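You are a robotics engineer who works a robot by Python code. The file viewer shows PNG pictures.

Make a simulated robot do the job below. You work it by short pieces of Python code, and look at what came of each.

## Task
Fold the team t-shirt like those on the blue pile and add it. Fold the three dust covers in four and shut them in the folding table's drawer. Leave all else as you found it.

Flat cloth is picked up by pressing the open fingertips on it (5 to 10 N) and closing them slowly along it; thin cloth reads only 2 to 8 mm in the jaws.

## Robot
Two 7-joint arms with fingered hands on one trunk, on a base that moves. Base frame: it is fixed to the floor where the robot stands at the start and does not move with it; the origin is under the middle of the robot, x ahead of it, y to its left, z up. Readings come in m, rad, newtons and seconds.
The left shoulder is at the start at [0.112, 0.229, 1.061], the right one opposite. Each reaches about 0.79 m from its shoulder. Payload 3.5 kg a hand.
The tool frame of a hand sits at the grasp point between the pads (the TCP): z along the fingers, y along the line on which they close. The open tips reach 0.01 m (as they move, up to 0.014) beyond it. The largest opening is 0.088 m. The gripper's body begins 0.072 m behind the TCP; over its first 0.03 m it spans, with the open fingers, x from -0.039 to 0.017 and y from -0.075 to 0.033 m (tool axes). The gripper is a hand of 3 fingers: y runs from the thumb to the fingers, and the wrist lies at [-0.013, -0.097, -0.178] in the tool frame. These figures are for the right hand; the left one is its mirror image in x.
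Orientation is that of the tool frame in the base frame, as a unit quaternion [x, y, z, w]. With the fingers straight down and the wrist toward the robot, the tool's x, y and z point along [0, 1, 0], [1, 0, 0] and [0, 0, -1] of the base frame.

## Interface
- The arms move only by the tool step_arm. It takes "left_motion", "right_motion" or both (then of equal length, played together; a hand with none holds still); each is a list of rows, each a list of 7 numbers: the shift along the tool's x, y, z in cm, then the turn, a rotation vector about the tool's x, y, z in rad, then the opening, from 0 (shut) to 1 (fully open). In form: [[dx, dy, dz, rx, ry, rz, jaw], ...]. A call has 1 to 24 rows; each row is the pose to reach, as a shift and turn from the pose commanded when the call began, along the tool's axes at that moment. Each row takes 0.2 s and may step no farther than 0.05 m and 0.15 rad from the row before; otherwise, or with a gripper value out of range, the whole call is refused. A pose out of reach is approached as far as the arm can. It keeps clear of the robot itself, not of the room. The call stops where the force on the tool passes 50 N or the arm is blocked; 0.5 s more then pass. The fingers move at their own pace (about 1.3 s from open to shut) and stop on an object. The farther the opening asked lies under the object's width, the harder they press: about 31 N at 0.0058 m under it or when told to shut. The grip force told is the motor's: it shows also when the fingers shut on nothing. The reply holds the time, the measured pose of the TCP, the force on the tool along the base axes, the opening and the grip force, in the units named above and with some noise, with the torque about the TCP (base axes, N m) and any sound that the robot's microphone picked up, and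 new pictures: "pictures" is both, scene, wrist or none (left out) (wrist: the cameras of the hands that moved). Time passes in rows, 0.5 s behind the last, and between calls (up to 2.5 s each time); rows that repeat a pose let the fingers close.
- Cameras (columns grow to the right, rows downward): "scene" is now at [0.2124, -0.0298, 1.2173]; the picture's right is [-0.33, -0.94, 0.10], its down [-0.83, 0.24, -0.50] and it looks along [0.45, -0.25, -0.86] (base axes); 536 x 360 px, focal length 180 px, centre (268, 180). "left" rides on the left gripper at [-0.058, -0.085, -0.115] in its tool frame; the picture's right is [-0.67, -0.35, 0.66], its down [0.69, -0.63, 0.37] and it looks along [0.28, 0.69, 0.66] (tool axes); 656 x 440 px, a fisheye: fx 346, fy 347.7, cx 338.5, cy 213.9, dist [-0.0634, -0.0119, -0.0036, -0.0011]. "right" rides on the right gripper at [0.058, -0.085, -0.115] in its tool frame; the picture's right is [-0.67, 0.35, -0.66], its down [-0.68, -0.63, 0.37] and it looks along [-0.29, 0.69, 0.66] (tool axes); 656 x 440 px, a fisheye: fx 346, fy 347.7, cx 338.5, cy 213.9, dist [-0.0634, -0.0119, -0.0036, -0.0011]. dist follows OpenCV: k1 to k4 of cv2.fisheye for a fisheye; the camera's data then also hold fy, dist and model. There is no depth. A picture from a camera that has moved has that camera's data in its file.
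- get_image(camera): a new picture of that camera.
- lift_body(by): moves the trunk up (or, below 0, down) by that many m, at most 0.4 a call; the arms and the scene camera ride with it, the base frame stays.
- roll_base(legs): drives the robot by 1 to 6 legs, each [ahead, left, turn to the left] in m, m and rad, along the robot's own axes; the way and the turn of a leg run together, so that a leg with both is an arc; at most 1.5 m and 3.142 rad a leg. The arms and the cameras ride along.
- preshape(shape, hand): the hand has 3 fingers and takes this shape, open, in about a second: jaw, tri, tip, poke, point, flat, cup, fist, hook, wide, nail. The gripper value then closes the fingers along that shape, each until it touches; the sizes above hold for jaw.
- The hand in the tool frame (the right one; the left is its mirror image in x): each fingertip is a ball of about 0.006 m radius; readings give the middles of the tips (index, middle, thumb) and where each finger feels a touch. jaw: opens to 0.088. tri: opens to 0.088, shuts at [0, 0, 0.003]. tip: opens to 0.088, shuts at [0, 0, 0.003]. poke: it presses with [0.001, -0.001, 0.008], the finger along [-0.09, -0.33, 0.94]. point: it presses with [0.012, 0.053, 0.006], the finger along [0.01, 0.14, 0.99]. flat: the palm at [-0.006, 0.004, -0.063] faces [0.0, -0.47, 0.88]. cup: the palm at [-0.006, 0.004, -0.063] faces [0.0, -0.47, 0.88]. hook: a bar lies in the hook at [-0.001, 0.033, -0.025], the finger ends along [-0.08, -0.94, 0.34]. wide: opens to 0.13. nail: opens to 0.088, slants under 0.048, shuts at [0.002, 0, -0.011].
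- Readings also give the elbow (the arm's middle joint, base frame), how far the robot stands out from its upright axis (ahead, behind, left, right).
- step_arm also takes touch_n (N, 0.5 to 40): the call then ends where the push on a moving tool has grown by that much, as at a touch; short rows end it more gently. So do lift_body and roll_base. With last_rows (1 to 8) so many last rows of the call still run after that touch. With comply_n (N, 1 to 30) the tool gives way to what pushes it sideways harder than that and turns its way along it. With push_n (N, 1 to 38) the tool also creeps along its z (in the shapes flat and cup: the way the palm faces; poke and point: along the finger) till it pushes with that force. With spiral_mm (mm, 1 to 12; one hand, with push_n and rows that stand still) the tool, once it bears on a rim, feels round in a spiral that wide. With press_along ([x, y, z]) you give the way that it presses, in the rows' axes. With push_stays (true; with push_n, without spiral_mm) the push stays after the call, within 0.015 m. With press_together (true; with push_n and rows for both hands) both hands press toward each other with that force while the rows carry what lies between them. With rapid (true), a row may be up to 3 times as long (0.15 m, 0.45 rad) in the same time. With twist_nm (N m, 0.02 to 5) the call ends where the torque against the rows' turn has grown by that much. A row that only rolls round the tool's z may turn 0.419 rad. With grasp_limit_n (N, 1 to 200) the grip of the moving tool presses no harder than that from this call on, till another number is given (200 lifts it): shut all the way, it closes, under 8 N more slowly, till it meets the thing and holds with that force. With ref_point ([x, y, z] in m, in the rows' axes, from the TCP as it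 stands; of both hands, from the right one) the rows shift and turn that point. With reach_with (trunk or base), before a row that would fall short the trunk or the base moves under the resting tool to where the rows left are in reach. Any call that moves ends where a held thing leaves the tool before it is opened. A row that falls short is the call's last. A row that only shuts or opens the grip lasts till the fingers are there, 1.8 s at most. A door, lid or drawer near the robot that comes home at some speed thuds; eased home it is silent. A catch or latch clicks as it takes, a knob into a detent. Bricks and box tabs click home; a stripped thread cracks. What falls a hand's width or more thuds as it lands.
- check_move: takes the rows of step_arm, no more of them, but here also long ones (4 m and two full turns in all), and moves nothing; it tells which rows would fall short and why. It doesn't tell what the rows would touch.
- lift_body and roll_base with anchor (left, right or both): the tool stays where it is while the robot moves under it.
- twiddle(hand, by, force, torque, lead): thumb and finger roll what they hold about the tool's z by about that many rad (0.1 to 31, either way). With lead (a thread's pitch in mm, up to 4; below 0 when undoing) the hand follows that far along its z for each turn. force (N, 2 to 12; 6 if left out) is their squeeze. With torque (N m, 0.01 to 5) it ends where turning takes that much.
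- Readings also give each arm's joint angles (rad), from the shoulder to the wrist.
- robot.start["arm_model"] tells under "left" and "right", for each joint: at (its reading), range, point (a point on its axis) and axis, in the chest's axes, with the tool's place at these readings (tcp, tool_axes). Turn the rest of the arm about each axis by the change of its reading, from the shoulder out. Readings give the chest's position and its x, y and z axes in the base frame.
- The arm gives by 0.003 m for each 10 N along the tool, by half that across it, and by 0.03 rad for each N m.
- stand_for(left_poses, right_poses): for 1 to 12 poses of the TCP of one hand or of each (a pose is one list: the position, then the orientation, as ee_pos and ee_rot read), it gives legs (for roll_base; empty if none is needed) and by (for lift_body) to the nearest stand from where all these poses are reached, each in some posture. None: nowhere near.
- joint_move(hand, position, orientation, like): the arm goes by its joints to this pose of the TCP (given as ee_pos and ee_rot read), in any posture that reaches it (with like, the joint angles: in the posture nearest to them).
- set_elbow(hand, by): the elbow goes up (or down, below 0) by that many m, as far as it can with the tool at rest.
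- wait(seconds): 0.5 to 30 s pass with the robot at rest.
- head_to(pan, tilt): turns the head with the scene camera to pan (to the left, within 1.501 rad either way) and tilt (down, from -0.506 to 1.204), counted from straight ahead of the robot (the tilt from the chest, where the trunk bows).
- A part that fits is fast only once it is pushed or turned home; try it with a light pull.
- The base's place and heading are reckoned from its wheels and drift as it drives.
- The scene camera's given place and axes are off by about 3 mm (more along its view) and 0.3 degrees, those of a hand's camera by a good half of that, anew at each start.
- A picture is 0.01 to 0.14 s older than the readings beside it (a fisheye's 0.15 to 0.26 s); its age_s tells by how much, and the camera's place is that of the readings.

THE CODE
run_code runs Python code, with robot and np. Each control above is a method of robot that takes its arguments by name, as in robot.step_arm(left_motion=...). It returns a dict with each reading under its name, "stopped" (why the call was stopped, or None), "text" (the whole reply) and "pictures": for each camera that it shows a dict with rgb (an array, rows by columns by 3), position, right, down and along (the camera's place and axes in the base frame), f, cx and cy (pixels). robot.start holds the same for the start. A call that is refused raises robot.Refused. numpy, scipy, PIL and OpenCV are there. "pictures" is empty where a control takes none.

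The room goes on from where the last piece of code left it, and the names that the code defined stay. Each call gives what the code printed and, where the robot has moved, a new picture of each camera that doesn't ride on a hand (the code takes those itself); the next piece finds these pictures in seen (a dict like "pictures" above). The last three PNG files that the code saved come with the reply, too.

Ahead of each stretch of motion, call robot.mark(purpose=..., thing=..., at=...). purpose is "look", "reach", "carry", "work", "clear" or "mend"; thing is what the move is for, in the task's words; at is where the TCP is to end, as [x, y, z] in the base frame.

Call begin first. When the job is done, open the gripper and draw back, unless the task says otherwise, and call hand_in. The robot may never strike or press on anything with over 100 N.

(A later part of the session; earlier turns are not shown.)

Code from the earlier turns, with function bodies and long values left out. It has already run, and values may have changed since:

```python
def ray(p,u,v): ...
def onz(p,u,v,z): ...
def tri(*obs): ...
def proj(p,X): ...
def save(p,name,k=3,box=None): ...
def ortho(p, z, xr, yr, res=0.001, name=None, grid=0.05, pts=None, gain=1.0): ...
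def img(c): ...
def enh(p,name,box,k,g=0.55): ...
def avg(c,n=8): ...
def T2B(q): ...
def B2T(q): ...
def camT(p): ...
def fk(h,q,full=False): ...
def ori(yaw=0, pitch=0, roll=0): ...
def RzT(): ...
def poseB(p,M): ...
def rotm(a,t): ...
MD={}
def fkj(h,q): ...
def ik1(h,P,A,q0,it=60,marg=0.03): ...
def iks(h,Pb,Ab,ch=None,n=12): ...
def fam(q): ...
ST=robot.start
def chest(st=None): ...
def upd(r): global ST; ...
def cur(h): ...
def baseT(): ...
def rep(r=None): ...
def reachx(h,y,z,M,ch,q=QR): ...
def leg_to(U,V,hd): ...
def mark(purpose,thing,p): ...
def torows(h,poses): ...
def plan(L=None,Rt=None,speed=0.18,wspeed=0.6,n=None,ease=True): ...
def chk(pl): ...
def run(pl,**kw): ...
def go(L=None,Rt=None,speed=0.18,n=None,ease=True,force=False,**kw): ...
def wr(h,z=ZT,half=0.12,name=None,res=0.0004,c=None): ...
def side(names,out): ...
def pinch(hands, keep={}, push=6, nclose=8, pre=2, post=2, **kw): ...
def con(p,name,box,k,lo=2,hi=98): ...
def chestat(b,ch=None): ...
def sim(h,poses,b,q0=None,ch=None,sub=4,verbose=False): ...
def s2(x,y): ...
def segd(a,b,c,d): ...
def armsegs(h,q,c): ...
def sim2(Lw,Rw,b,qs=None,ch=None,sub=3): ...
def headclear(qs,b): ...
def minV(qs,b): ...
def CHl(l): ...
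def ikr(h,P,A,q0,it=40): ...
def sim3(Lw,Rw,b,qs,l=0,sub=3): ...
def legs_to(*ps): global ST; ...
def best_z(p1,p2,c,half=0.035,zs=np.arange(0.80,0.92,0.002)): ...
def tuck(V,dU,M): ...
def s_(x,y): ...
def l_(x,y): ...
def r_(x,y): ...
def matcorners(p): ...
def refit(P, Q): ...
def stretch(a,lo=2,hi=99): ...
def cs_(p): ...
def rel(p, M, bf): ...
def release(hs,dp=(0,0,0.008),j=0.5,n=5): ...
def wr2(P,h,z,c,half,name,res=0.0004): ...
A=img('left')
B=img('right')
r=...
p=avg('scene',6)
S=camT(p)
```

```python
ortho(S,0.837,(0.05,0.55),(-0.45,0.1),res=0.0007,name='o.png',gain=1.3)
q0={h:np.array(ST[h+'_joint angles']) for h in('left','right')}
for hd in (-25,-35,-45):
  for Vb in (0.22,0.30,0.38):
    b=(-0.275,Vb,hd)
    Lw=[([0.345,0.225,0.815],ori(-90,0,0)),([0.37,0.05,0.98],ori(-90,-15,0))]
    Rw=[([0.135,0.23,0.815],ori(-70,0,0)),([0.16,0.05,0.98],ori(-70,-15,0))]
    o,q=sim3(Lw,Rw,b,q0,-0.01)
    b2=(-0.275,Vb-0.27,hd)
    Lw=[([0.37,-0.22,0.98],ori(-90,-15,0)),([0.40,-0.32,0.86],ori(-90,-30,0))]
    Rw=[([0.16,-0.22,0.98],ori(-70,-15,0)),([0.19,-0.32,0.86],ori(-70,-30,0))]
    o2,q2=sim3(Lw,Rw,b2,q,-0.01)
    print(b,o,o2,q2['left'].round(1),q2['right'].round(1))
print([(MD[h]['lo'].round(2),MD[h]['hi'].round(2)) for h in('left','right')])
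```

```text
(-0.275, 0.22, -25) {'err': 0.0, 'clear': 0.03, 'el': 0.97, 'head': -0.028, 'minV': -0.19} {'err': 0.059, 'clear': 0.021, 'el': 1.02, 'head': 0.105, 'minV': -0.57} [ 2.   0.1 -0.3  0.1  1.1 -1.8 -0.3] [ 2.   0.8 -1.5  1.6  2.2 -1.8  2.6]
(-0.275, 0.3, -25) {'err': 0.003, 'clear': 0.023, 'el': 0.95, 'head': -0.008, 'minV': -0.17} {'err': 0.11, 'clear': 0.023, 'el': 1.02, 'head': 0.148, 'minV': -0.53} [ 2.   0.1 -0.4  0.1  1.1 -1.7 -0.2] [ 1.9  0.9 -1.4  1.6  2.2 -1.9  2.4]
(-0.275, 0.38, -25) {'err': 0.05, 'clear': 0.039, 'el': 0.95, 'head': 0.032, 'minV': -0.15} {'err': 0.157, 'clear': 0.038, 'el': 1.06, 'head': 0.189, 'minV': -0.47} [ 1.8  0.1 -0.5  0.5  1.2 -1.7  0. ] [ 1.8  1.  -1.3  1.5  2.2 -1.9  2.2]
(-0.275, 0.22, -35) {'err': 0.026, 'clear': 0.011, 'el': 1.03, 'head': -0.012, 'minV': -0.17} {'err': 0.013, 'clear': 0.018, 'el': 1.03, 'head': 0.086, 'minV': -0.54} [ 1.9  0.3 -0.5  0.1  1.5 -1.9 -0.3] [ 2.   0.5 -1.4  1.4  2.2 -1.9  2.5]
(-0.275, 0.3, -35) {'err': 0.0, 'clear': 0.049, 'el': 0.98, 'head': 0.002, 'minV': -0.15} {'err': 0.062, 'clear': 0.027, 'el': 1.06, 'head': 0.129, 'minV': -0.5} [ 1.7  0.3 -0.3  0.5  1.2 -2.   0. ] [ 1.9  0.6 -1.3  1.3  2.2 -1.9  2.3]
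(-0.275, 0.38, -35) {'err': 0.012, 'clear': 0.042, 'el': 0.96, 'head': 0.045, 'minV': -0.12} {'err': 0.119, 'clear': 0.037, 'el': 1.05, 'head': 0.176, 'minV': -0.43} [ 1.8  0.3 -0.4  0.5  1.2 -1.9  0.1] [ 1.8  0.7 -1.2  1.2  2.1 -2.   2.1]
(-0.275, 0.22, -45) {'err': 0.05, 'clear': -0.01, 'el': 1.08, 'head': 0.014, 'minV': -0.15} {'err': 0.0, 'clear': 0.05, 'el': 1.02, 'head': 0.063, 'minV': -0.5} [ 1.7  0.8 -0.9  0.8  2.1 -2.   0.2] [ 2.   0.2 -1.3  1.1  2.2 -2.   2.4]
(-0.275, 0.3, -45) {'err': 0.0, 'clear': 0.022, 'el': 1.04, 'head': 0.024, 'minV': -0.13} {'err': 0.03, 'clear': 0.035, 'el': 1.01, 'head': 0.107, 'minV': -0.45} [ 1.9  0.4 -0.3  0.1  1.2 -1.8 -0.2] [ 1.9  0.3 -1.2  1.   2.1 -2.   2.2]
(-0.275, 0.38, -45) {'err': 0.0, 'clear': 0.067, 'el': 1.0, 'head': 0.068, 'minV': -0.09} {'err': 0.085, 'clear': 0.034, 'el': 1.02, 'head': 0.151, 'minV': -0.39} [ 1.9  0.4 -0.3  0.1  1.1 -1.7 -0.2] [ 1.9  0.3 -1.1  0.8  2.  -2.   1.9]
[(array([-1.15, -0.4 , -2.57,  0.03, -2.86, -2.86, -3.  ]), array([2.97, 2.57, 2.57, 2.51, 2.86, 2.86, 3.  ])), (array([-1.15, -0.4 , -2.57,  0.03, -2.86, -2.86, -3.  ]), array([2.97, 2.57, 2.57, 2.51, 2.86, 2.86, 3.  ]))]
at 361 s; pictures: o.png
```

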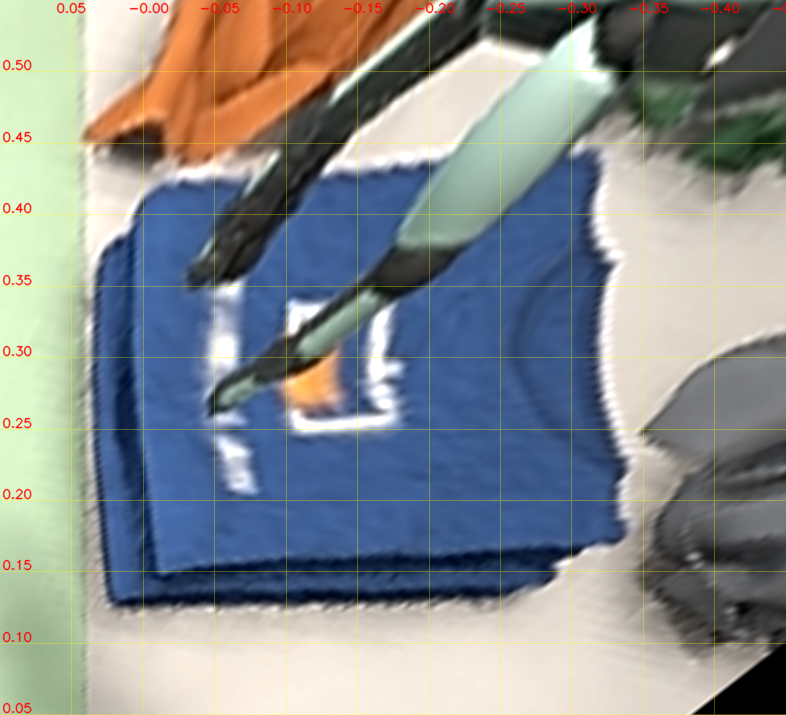

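```python
mark('reach','team t-shirt',[0.345,0.225,0.88])
bf=(-0.277,0.34,-42)
r=upd(robot.roll_base(legs=legs_to(bf),anchor='right'));rep(r)
r=go([([0.35,0.228,0.885],ori(-90),0.45)],[([0.135,0.225,0.885],ori(-68),0.45)],speed=0.2);rep(r)
A=camT(avg('left',3));B=camT(avg('right',3));p=avg('scene',4);S=camT(p)
wr2(A,'left',0.81,(0.32,0.24),0.10,'a.jpg');wr2(B,'right',0.81,(0.16,0.24),0.10,'b.jpg');side(['a.jpg','b.jpg'],'a.png')
ortho(S,0.801,(-0.05,0.75),(-0.5,0.5),res=0.001,name='o.png',gain=1.2)
```

```text
t 366.3 stopped: None | base [ -0.276   0.346 -41.966]
  left [0.4685 0.2278 0.9713] yaw -47 z [-0.    0.01 -1.  ] F [-0.3, -0.8, -0.4] open 0.0431 grip 0.1 q [ 1.33  1.46 -0.58  1.48  1.89 -1.58  0.72] el [0.25 0.53 1.05]
  right [0.1465 0.1344 0.9702] yaw 5 z [ 0. -0. -1.] F [-0.3, 0.8, 0.1] open 0.0439 grip 0.1 q [ 1.94  0.48 -0.99  1.82  1.76 -1.76  1.48] el [-0.11 -0.11  1.07]
Traceback (most recent call last):
  File "code115", line 4, in <module>
    r=go([([0.35,0.228,0.885],ori(-90),0.45)],[([0.135,0.225,0.885],ori(-68),0.45)],speed=0.2);rep(r)
  File "code14", line 47, in go
    if 'short' in t and not force: raise RuntimeError(t)
                                   ^^^^^^^^^^^^^^^^^^^^^
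RuntimeError: right hand would fall short: row 10, 11, 12 (row 10: the arm would meet the robot's body; short by 0.012 m and 0.122 rad; the last pose is in reach with the trunk moved by 0.05 m; with reach_with the robot looks for a place from which the rows are in reach)
at 366 s; pictures: scene
```

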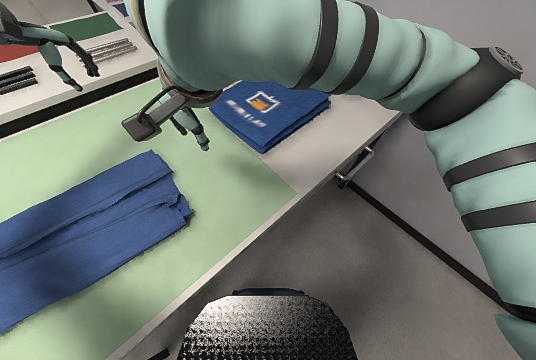

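```python
for z,yr in((0.85,-68),(0.85,-60),(0.86,-55)):
    pl=plan([([0.38,0.228,0.89],ori(-75),0.45),([0.35,0.228,z],ori(-90),0.45),([0.35,0.228,0.812],ori(-90),0.45)],[([0.14,0.20,0.87],ori(-30),0.45),([0.137,0.225,z],ori(yr),0.45),([0.137,0.225,0.812],ori(yr),0.45)]);print(z,yr,chk(pl))
B=camT(avg('right',3));A=camT(avg('left',3))
ortho(cs_(B),0.81,(0.06,0.42),(0.15,0.40),res=0.0005,name='b.jpg',grid=0.02);ortho(cs_(camT(avg('scene',4))),0.81,(0.06,0.42),(0.15,0.40),res=0.0005,name='a.jpg',grid=0.02);side(['a.jpg','b.jpg'],'a.png')
```

```text
0.85 -68 right hand would fall short: row 10, 11, 12, 13 (row 10: the arm would meet the robot's body; short by 0.006 m and 0.122 rad; the last pose is in reach with the trunk moved by 0.05 m; with reach_with the robot looks for a place from which the rows are in reach)
0.85 -60 right hand would fall short: row 10, 11, 12 (row 10: the arm would meet the robot's body; short by 0.007 m and 0.105 rad; another posture of the arm reaches the last pose; with reach_with the robot looks for a place from which the rows are in reach)
0.86 -55 right hand would fall short: row 10, 11, 12 (row 10: the arm would meet the robot's body; short by 0.006 m and 0.105 rad; another posture of the arm reaches the last pose; with reach_with the robot looks for a place from which the rows are in reach)
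at 366 s; pictures: scene, a.png
```

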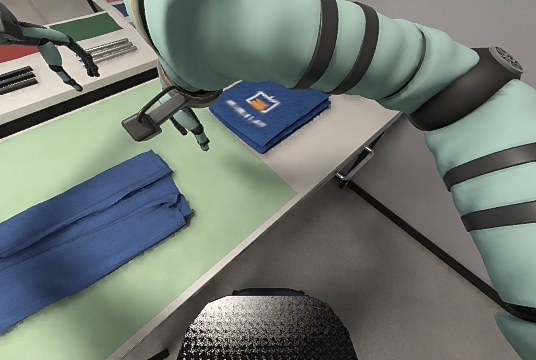

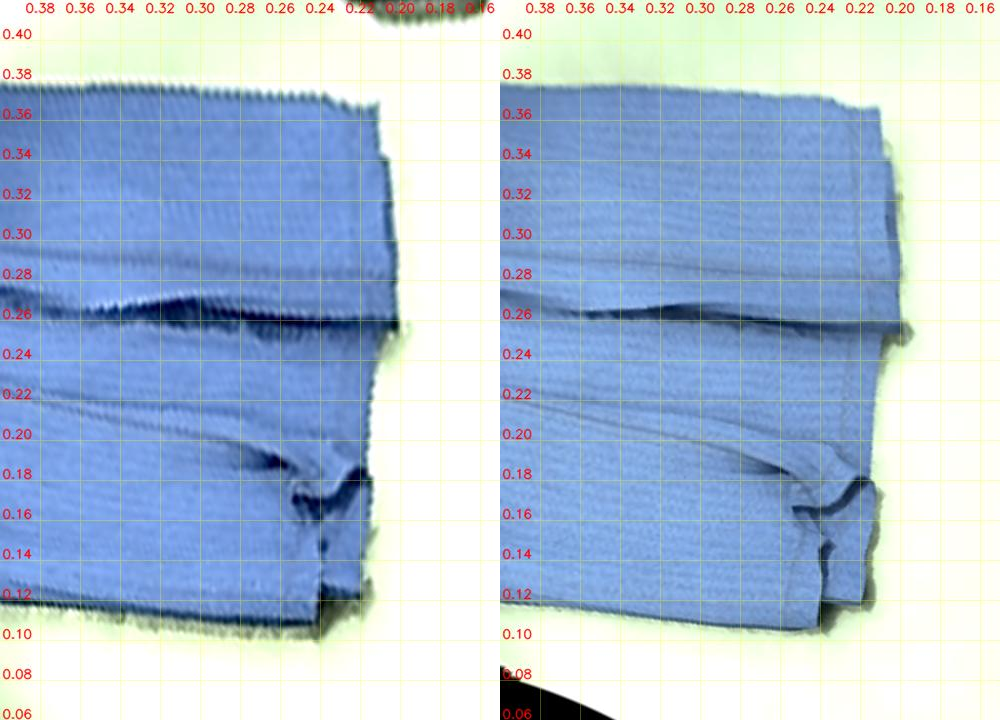

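```python
for yr in(40,55):
    pl=plan([([0.37,0.228,0.88],ori(-80),0.45),([0.348,0.222,0.85],ori(-90),0.45),([0.348,0.222,0.812],ori(-90),0.45)],[([0.13,0.22,0.88],ori(yr-10),0.45),([0.128,0.228,0.85],ori(yr),0.45),([0.128,0.228,0.812],ori(yr),0.45)]);print(yr,chk(pl))
q0={h:np.array(ST[h+'_joint angles']) for h in('left','right')}
b=tuple(baseT())
for yr in(40,55):
    Lw=[([0.348,0.222,0.815],ori(-90,0,0)),([0.375,0.08,0.97],ori(-90,-15,0))]
    Rw=[([0.13,0.23,0.815],ori(yr,0,0)),([0.165,0.09,0.97],ori(yr,10,10))]
    o,q=sim3(Lw,Rw,b,q0,-0.01)
    for dv in(0.33,0.40):
        b2=(b[0],b[1]-dv,b[2])
        Lw=[([0.375,0.08-dv,0.97],ori(-90,-15,0)),([0.41,-0.32,0.86],ori(-90,-25,0))]
        Rw=[([0.165,0.09-dv,0.97],ori(yr,10,10)),([0.20,-0.32,0.86],ori(yr,18,18))]
        o2,q2=sim3(Lw,Rw,b2,q,-0.01);print(yr,dv,o,o2,q2['right'].round(1))
print(ori(40,18,18)[:,2])
```

```text
40 every row is in reach
55 every row is in reach
40 0.33 {'err': 0.0, 'clear': 0.123, 'el': 0.93, 'head': 0.184, 'minV': -0.2} {'err': 0.025, 'clear': 0.123, 'el': 0.92, 'head': 0.209, 'minV': -0.53} [ 1.4  0.5 -0.7  1.2  2.1 -1.4 -0.1]
40 0.4 {'err': 0.0, 'clear': 0.123, 'el': 0.93, 'head': 0.184, 'minV': -0.2} {'err': 0.0, 'clear': 0.123, 'el': 0.92, 'head': 0.209, 'minV': -0.6} [ 1.4  0.4 -0.8  1.4  2.  -1.2  0. ]
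55 0.33 {'err': 0.0, 'clear': 0.117, 'el': 0.93, 'head': 0.201, 'minV': -0.18} {'err': 0.025, 'clear': 0.117, 'el': 0.94, 'head': 0.233, 'minV': -0.53} [ 1.5  0.3 -0.6  0.9  2.3 -1.8 -0.3]
55 0.4 {'err': 0.0, 'clear': 0.117, 'el': 0.93, 'head': 0.201, 'minV': -0.18} {'err': 0.0, 'clear': 0.117, 'el': 0.93, 'head': 0.233, 'minV': -0.58} [ 1.5  0.3 -0.7  1.1  2.2 -1.6 -0.2]
[ 0.0478  0.4238 -0.9045]
at 366 s; pictures: scene
```

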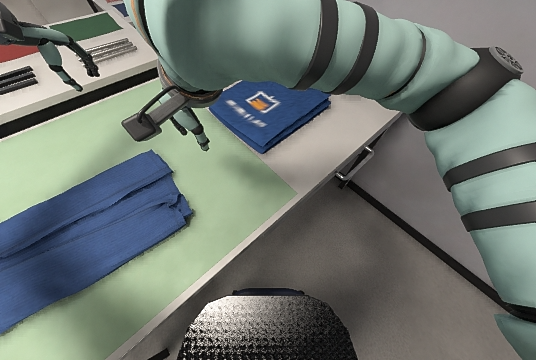

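```python
mark('reach','team t-shirt',[0.348,0.222,0.815])
r=go([([0.37,0.226,0.885],ori(-80),0.45),([0.349,0.221,0.845],ori(-90),0.45),([0.348,0.221,0.815],ori(-90),0.45)],[([0.133,0.215,0.885],ori(45),0.47),([0.133,0.227,0.845],ori(55),0.47),([0.133,0.227,0.816],ori(55),0.47)],speed=0.16);rep(r)
r=pinch(['left','right'],{'left':-1,'right':0.8},push=6,nclose=7,pre=3);rep(r)
A=img('left');B=img('right')
con(A,'a.jpg',(200,100,560,440),1.6,lo=1,hi=99.5);con(B,'b.jpg',(100,100,460,440),1.6,lo=1,hi=99.5);side(['a.jpg','b.jpg'],'a.png')
p=avg('scene',4);S=camT(p);save(p,'s.png',2)
ortho(S,0.837,(0.05,0.55),(-0.45,0.1),res=0.0007,name='o.png',gain=1.3)
```

```text
t 369.4 stopped: None | base [ -0.276   0.346 -41.966]
  left [0.3479 0.2199 0.813 ] yaw -90 z [ 0.  0. -1.] F [-0.3, 1.4, -0.6] open 0.0399 grip 0.0 q [ 0.77  1.43 -0.39  1.81  2.02 -1.2  -0.06] el [0.24 0.58 0.98]
  right [0.135  0.2257 0.815 ] yaw 55 z [-0.01  0.   -1.  ] F [-0.3, 0.2, 1.0] open 0.0421 grip 0.0 q [ 1.51  0.2  -1.    1.7   1.64 -1.48  0.4 ] el [-0.1  -0.06  0.92]
  >> left joints allow a turn about the tool's z of: [1.222, -1.92]
  >> right joints allow a turn about the tool's z of: [1.745, -1.396]
t 372.3 stopped: None | base [ -0.276   0.346 -41.966]
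  left [0.3473 0.2389 0.8133] yaw -90 z [ 0. -0. -1.] F [0.6, 0.6, 9.0] open 0.0 grip 31.1 q [ 0.68  1.48 -0.35  1.82  2.06 -1.16 -0.11] el [0.23 0.59 0.99]
  right [0.143  0.239  0.8131] yaw 55 z [ 0.01  0.   -1.  ] F [1.6, 1.4, 7.2] open 0.0002 grip 9.7 q [ 1.52  0.15 -1.01  1.64  1.62 -1.47  0.39] el [-0.1  -0.05  0.91]
  >> left joints allow a turn about the tool's z of: [1.222, -1.92]
  >> right joints allow a turn about the tool's z of: [1.745, -1.222]
at 373 s; pictures: scene, a.png, s.png, o.png
```

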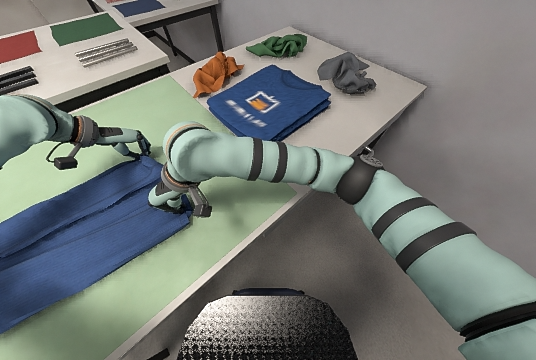

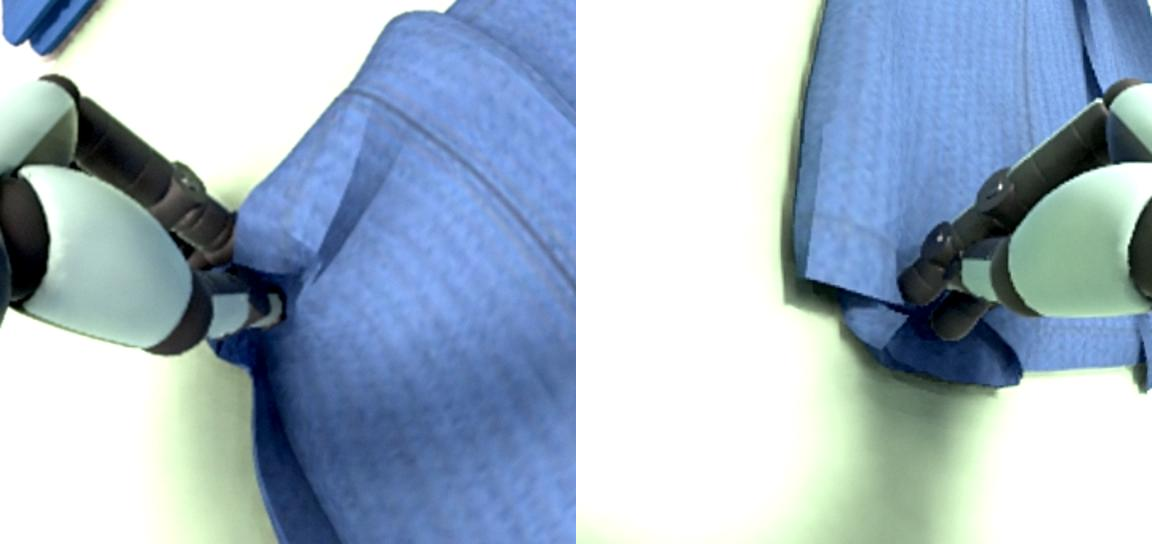

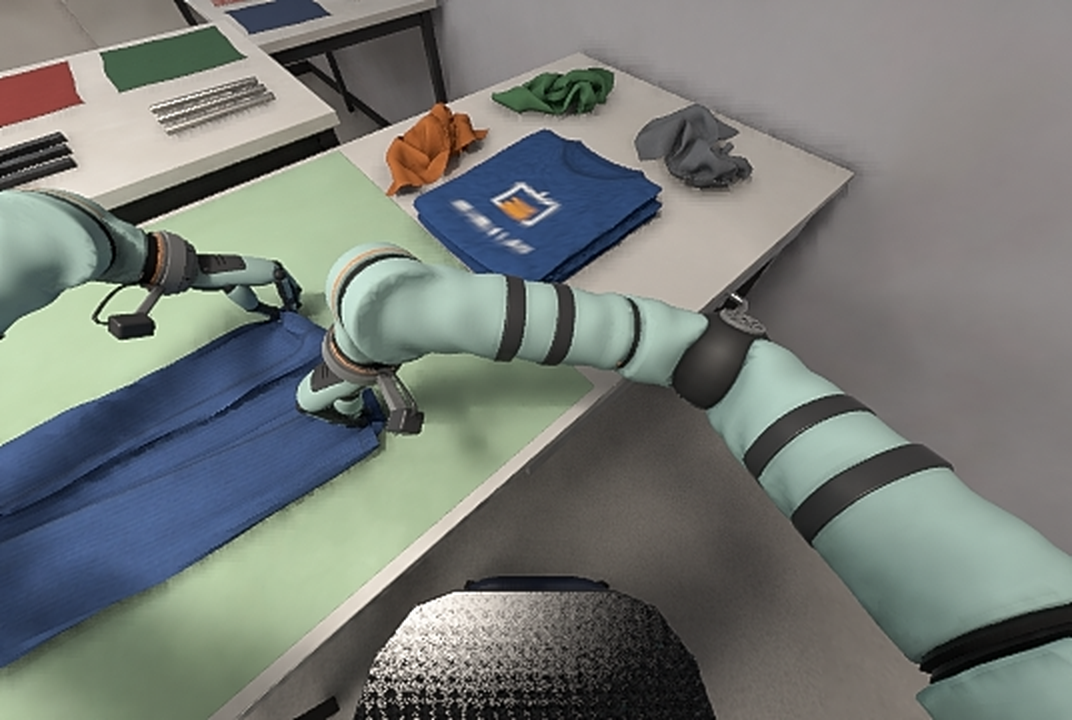

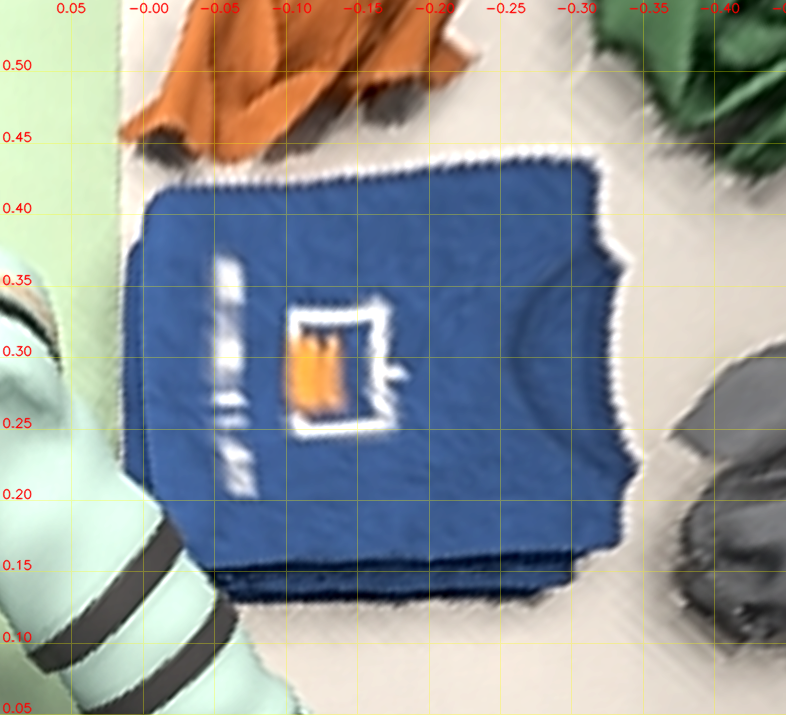

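```python
mark('mend','team t-shirt',[0.13,0.226,0.816])
pl={'right':[(np.array([0.140,0.236,0.822]),ori(55,2),0.3),(np.array([0.137,0.232,0.832]),ori(55,4),0.6),(np.array([0.133,0.228,0.838]),ori(55,6),0.9),(np.array([0.131,0.226,0.838]),ori(55,7),0.9),(np.array([0.131,0.226,0.838]),ori(55,7),0.9),(np.array([0.131,0.226,0.838]),ori(55,7),0.7),(np.array([0.131,0.226,0.838]),ori(55,7),0.55)]}
r=run(pl);rep(r);print(ST['right_fingertips'])
B=camT(img('right'));wr2(B,'right',0.812,(0.15,0.24),0.08,'a.png',res=0.0003)
con(B,'b.png',(100,100,460,440),2,lo=1,hi=99.5)
```

```text
t 376.6 stopped: None | base [ -0.276   0.346 -41.966]
  left [0.3473 0.2389 0.813 ] yaw -90 z [ 0. -0. -1.] F [-0.9, 0.7, 7.6] open 0.0 grip 30.8 q [ 0.68  1.48 -0.34  1.82  2.06 -1.16 -0.12] el [0.23 0.59 0.99]
  right [0.1319 0.2265 0.8359] yaw 55 z [ 0.06  0.1  -0.99] F [-0.4, -0.7, 0.8] open 0.0488 grip 0.1 q [ 1.46  0.24 -0.94  1.77  1.62 -1.42  0.37] el [-0.11 -0.07  0.91]
  >> left_touch: [-, [0.006, 0.0035, 0.0123], -]
  >> right joints allow a turn about the tool's z of: [1.745, -1.745]
[[0.0051, 0.0307, 0.0023], [-0.0092, 0.0297, 0.0031], [0.0001, -0.0309, 0.0034]]
at 377 s; pictures: scene, a.png, b.png
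```

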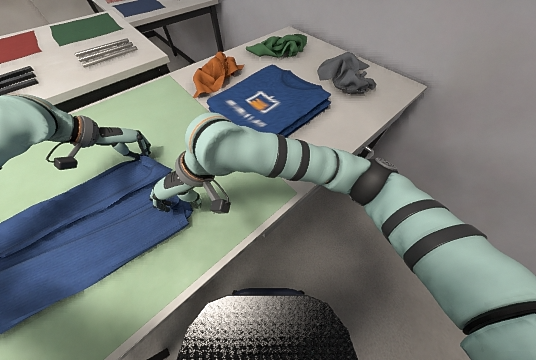

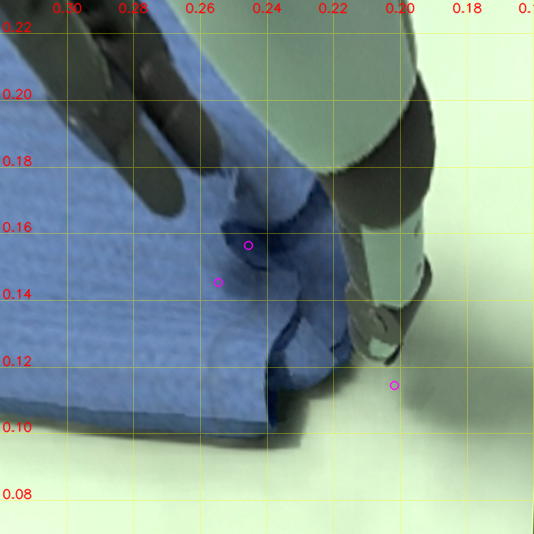

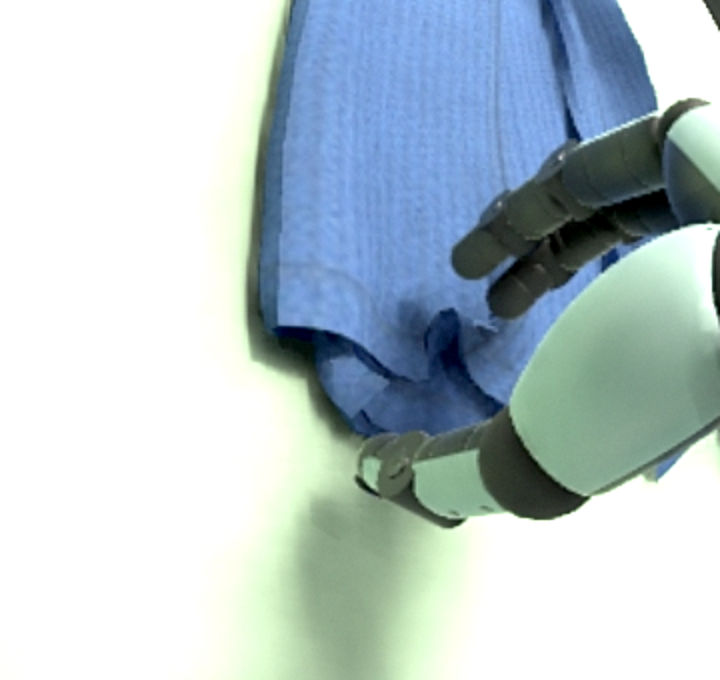

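```python
mark('reach','team t-shirt',[0.115,0.258,0.815])
r=go(None,[([0.117,0.252,0.84],ori(30,6),0.53),([0.115,0.258,0.816],ori(25,6),0.53)],speed=0.08)
r=pinch(['right'],{'right':0.6},push=6,nclose=7,pre=3);rep(r);print(ST['right_fingertips'])
con(img('right'),'b.png',(100,100,460,440),2,lo=1,hi=99.5)
```

```text
t 381.9 stopped: None | base [ -0.276   0.346 -41.966]
  left [0.3472 0.239  0.813 ] yaw -90 z [ 0. -0. -1.] F [-0.7, -0.5, 7.5] open 0.0 grip 31.5 q [ 0.68  1.48 -0.35  1.82  2.06 -1.16 -0.12] el [0.23 0.59 0.99]
  right [0.128  0.2627 0.8118] yaw 25 z [ 0.1   0.04 -0.99] F [-0.7, 0.0, 7.1] open 0.0057 grip 30.9 q [ 1.48  0.13 -1.13  1.9   1.15 -1.58  1.22] el [-0.1  -0.04  0.9 ]
  >> left_touch: [-, [0.0068, 0.0031, 0.0115], -]
  >> right joints allow a turn about the tool's z of: [1.047, -2.094]
[[0.005, 0.0089, 0.0033], [-0.0094, 0.0071, 0.0022], [0.0028, -0.0016, -0.001]]
at 382 s; pictures: scene, b.png
```

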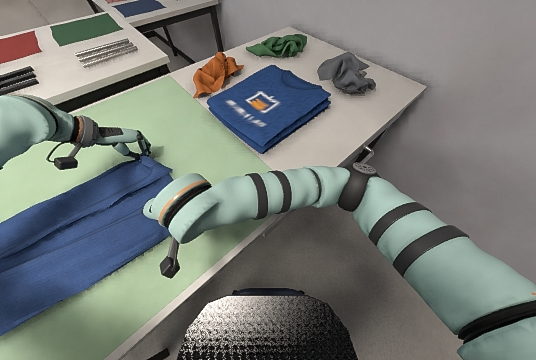

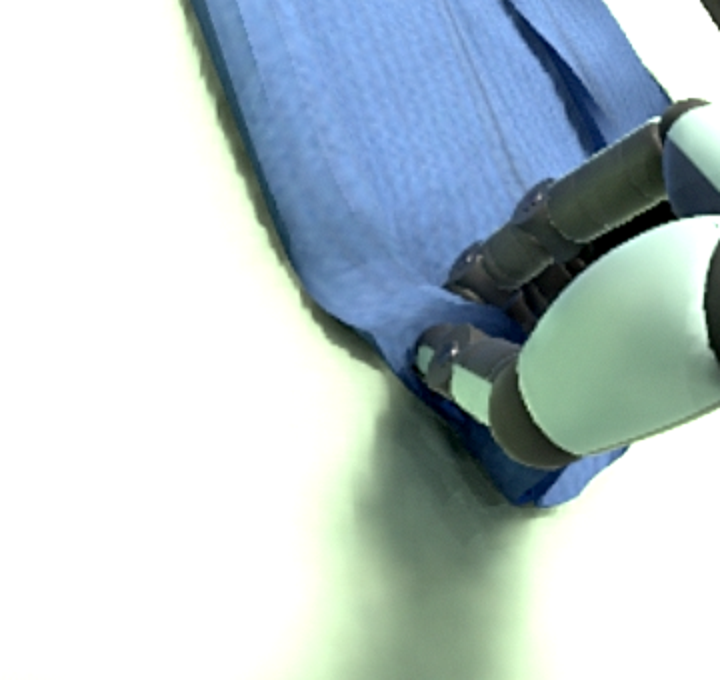

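```python
mark('carry','team t-shirt',[0.39,0.11,0.95])
r=go([([0.355,0.215,0.85],ori(-90,-3)),([0.388,0.11,0.95],ori(-90,-12))],[([0.136,0.238,0.85],ori(25,6,3)),([0.168,0.125,0.95],ori(28,8,12))],speed=0.14);rep(r)
p=avg('scene',2);save(p,'s.png',2)
con(img('left'),'a.png',(0,0,656,440),1.3,lo=1,hi=99.5);con(img('right'),'b.png',(0,0,656,440),1.3,lo=1,hi=99.5)
```

```text
t 384.4 stopped: None | base [ -0.276   0.346 -41.966]
  left [0.3878 0.1095 0.9462] yaw -90 z [-0.    0.21 -0.98] F [-0.1, 0.4, -0.1] open 0.0 grip 31.3 q [ 1.61  1.08 -0.75  1.22  2.18 -1.89  0.25] el [0.27 0.41 1.04]
  right [0.1686 0.1247 0.9476] yaw 26 z [ 0.02  0.24 -0.97] F [-0.5, -0.4, 0.2] open 0.0051 grip 31.1 q [ 1.6   0.41 -0.72  1.7   1.78 -1.56  0.79] el [-0.13 -0.12  0.97]
  >> left joints allow a turn about the tool's z of: [0.698, -2.618]
  >> right joints allow a turn about the tool's z of: [2.094, -1.571]
at 385 s; pictures: scene, s.png, a.png, b.png
```

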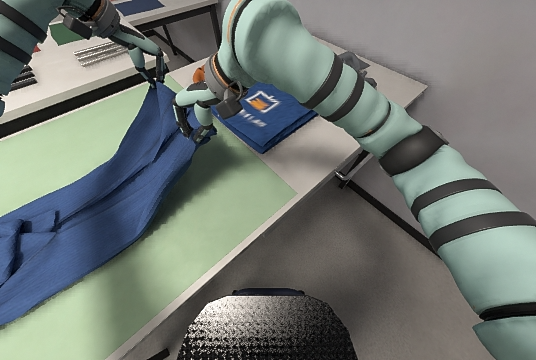

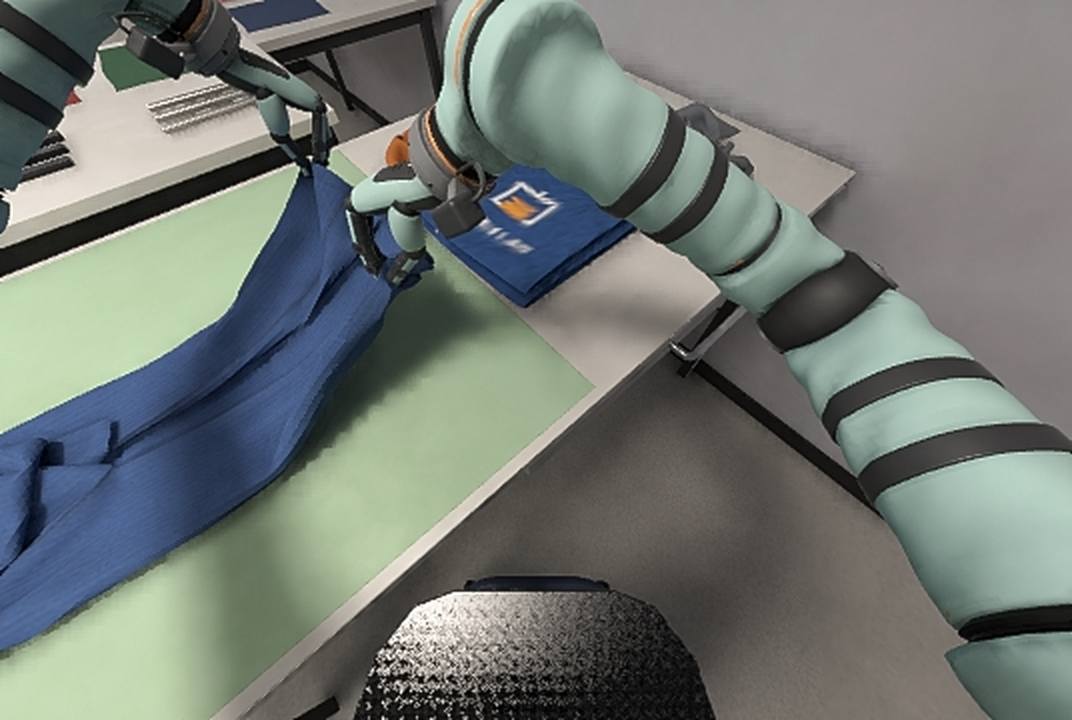

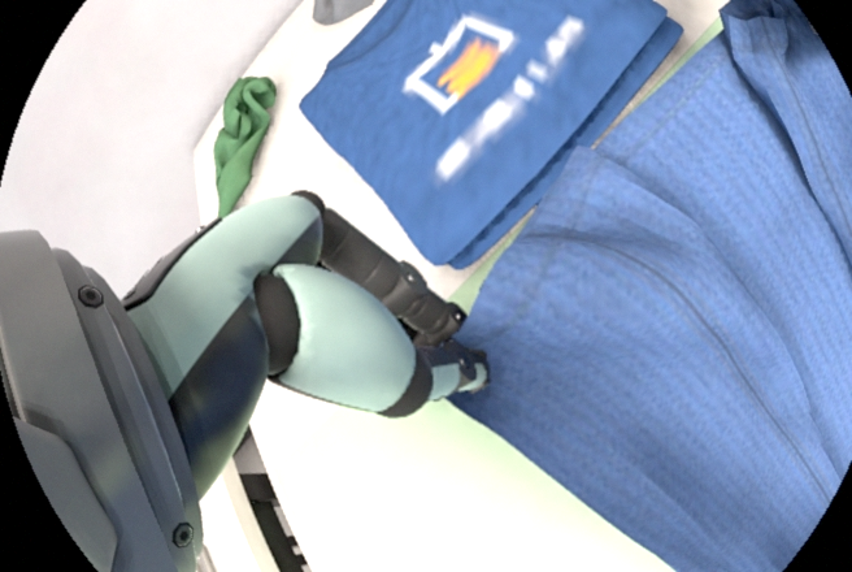

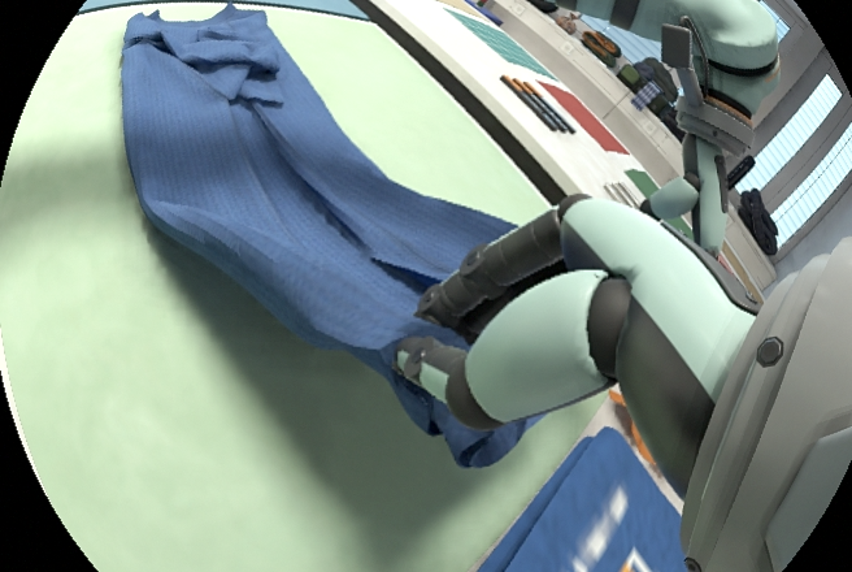

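```python
mark('carry','team t-shirt',[0.412,-0.28,0.868])
b=baseT()
r=upd(robot.roll_base(legs=legs_to((b[0]+0.008,b[1]-0.335,b[2]))));rep(r)
p=avg('scene',3);S=camT(p);save(p,'s.png',2)
A=camT(avg('left',2));B=camT(avg('right',2))
ortho(A,0.837,(0.05,0.55),(-0.45,0.1),res=0.001,name='a.jpg',gain=1.2);ortho(S,0.837,(0.05,0.55),(-0.45,0.1),res=0.001,name='b.jpg',gain=1.3);side(['a.jpg','b.jpg'],'a.png')
ortho(S,0.801,(-0.05,0.75),(-0.5,0.6),res=0.0012,name='o.png',gain=1.2)
```

```text
t 387.3 stopped: None | base [ -0.281   0.016 -42.309]
  left [ 0.3859 -0.2201  0.9449] yaw -91 z [ 0.    0.21 -0.98] F [0.2, 0.5, 0.0] open 0.0 grip 30.7 q [ 1.61  1.08 -0.75  1.22  2.18 -1.89  0.25] el [0.27 0.08 1.04]
  right [ 0.1664 -0.2043  0.9445] yaw 26 z [ 0.02  0.24 -0.97] F [0.1, 0.1, -0.4] open 0.0051 grip 31.1 q [ 1.6   0.41 -0.72  1.7   1.78 -1.56  0.79] el [-0.13 -0.44  0.96]
at 388 s; pictures: scene, s.png, a.png, o.png
```

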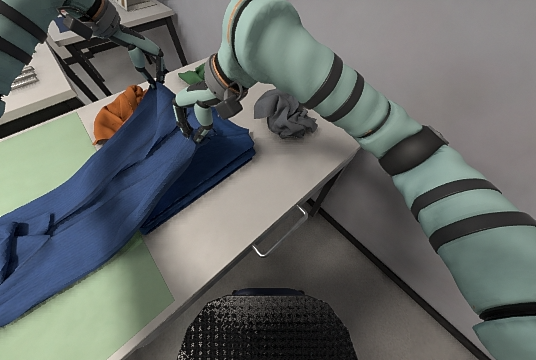

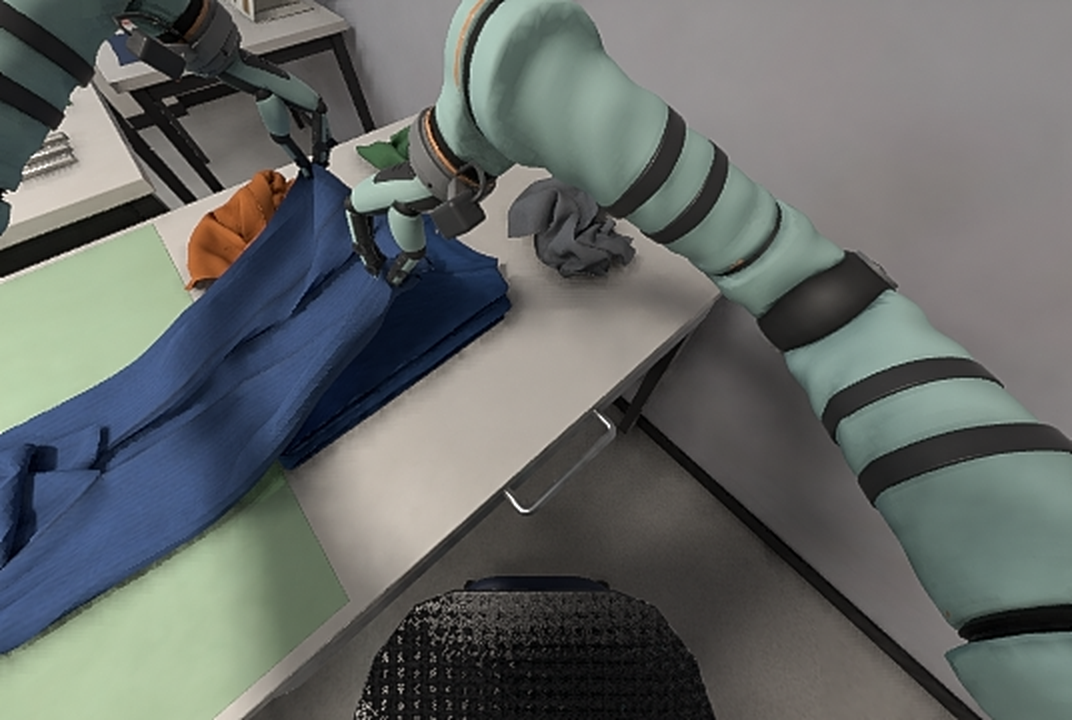

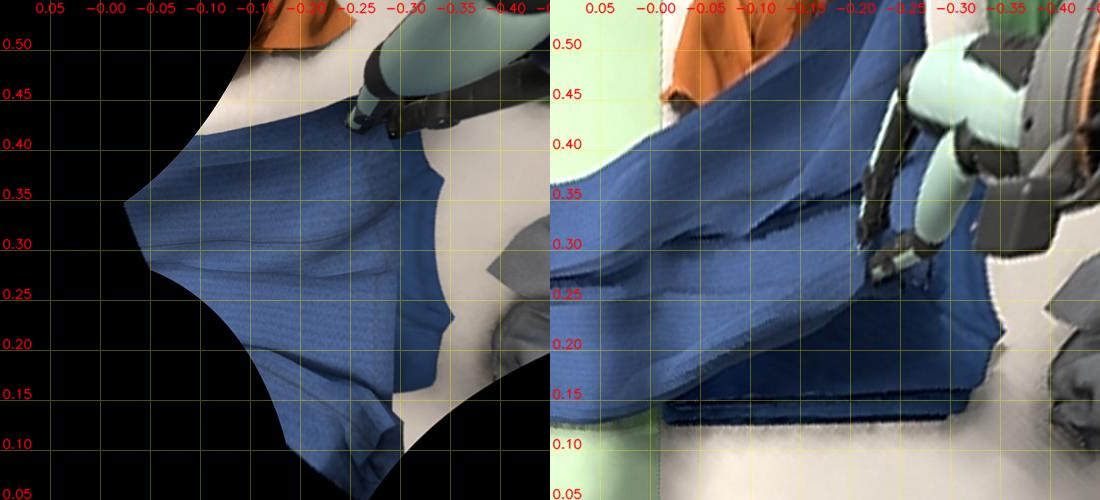

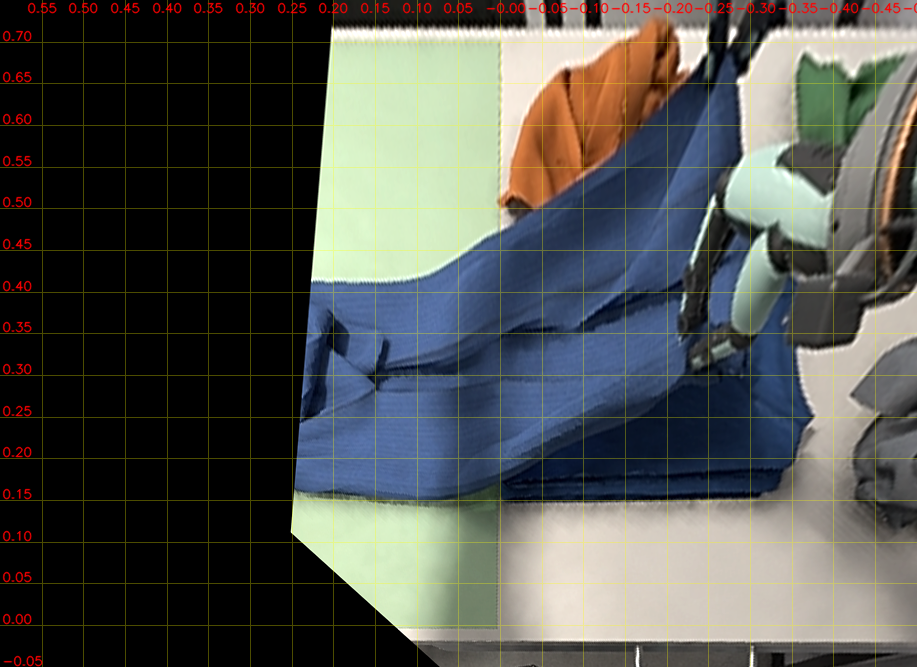

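```python
r=go([([0.403,-0.262,0.905],ori(-90,-16)),([0.412,-0.288,0.864],ori(-90,-20))],[([0.183,-0.248,0.905],ori(26,10,15)),([0.192,-0.275,0.866],ori(26,10,18))],speed=0.08);rep(r)
p=avg('scene',3);S=camT(p);save(p,'s.png',2)
A=camT(avg('left',2))
ortho(A,0.845,(0.05,0.55),(-0.45,0.1),res=0.001,name='a.jpg',gain=1.2);ortho(S,0.845,(0.05,0.55),(-0.45,0.2),res=0.001,name='b.jpg',gain=1.4);side(['a.jpg','b.jpg'],'a.png')
```

```text
t 390.7 stopped: None | base [ -0.28    0.016 -42.309]
  left [ 0.4108 -0.2887  0.8639] yaw -90 z [ 0.    0.34 -0.94] F [-0.1, 0.6, -0.7] open 0.0 grip 31.1 q [ 1.72  0.7  -0.84  0.62  1.95 -1.83 -0.01] el [ 0.24 -0.03  1.02]
  right [ 0.1913 -0.2736  0.8677] yaw 23 z [ 0.02  0.35 -0.94] F [0.0, 1.9, 0.0] open 0.0048 grip 31.2 q [ 1.39  0.42 -0.66  1.51  1.76 -1.43  0.44] el [-0.15 -0.45  0.91]
  >> left joints allow a turn about the tool's z of: [0.0, -1.92]
  >> right joints allow a turn about the tool's z of: [2.269, -1.222]
at 391 s; pictures: scene, s.png, a.png
```

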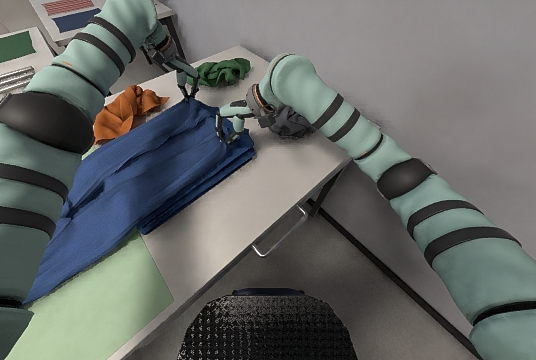

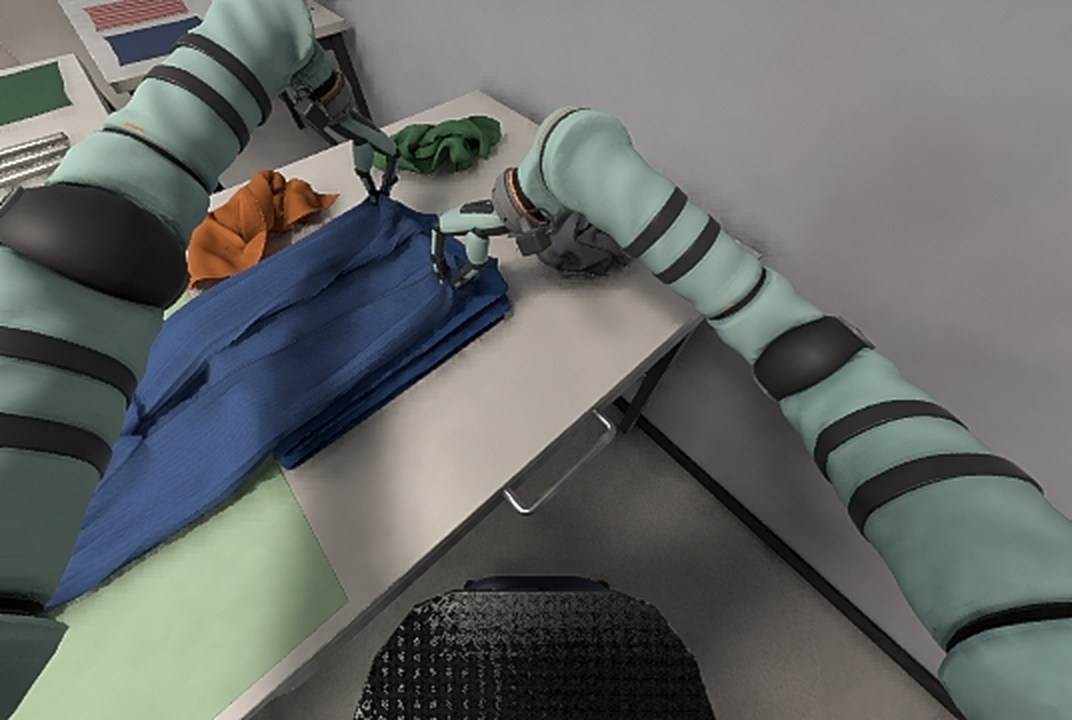

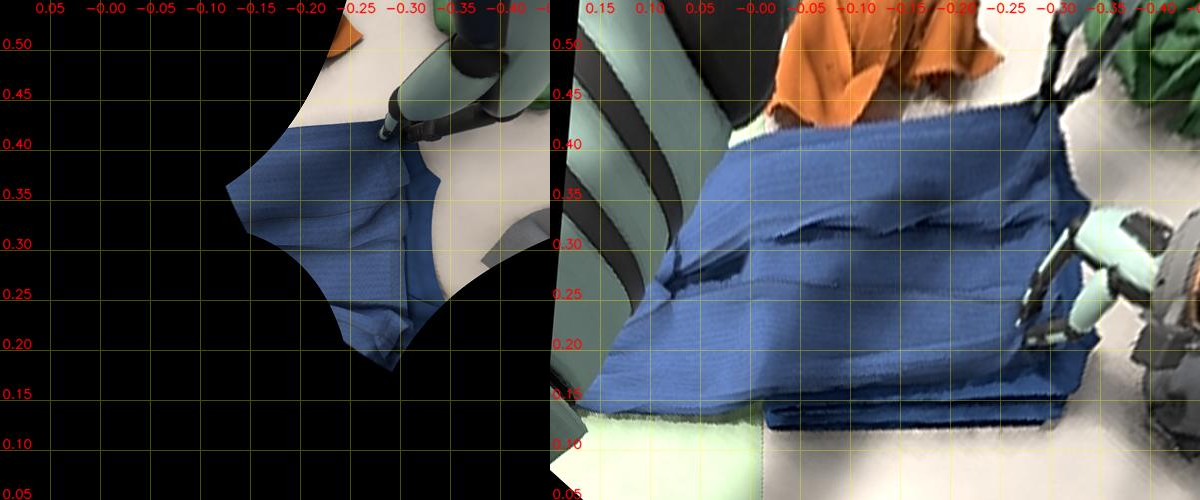

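```python
mark('clear','team t-shirt',[0.39,-0.13,0.97])
r=release(['left','right'],{'left':(0,-0.004,0.008),'right':(-0.002,-0.003,0.008)},0.5)
r=go([([0.41,-0.295,0.91],ori(-90,-15),0.5),([0.39,-0.13,0.97],ori(-90,0),0.5)],[([0.188,-0.282,0.915],ori(28,8,14),0.5),([0.18,-0.14,0.97],ori(70,0,0),0.5)],speed=0.18);rep(r)
p=avg('scene',3);S=camT(p);con(p,'s.png',(0,60,300,330),3)
con(img('right'),'b.png',(0,0,656,440),1.3,lo=1,hi=99.5)
A=camT(avg('left',2));ortho(cs_(A),0.845,(0.05,0.55),(-0.45,0.2),res=0.001,name='a.png')
```

```text
t 396.0 stopped: None | base [ -0.28    0.016 -42.195]
  left [ 0.3922 -0.1278  0.9695] yaw -90 z [-0. -0. -1.] F [-0.4, -0.3, 0.0] open 0.0436 grip 0.0 q [ 1.3   1.41 -0.49  1.49  2.33 -1.68  0.1 ] el [0.26 0.19 1.03]
  right [ 0.1791 -0.1412  0.9712] yaw 70 z [-0.    0.01 -1.  ] F [0.5, -0.4, -0.1] open 0.0432 grip 0.0 q [ 1.85  0.15 -0.72  1.25  2.2  -1.83  0.08] el [-0.07 -0.36  1.02]
  >> left joints allow a turn about the tool's z of: [0.698, -2.793]
  >> right joints allow a turn about the tool's z of: [1.92, -0.524]
at 396 s; pictures: scene, s.png, b.png, a.png
```

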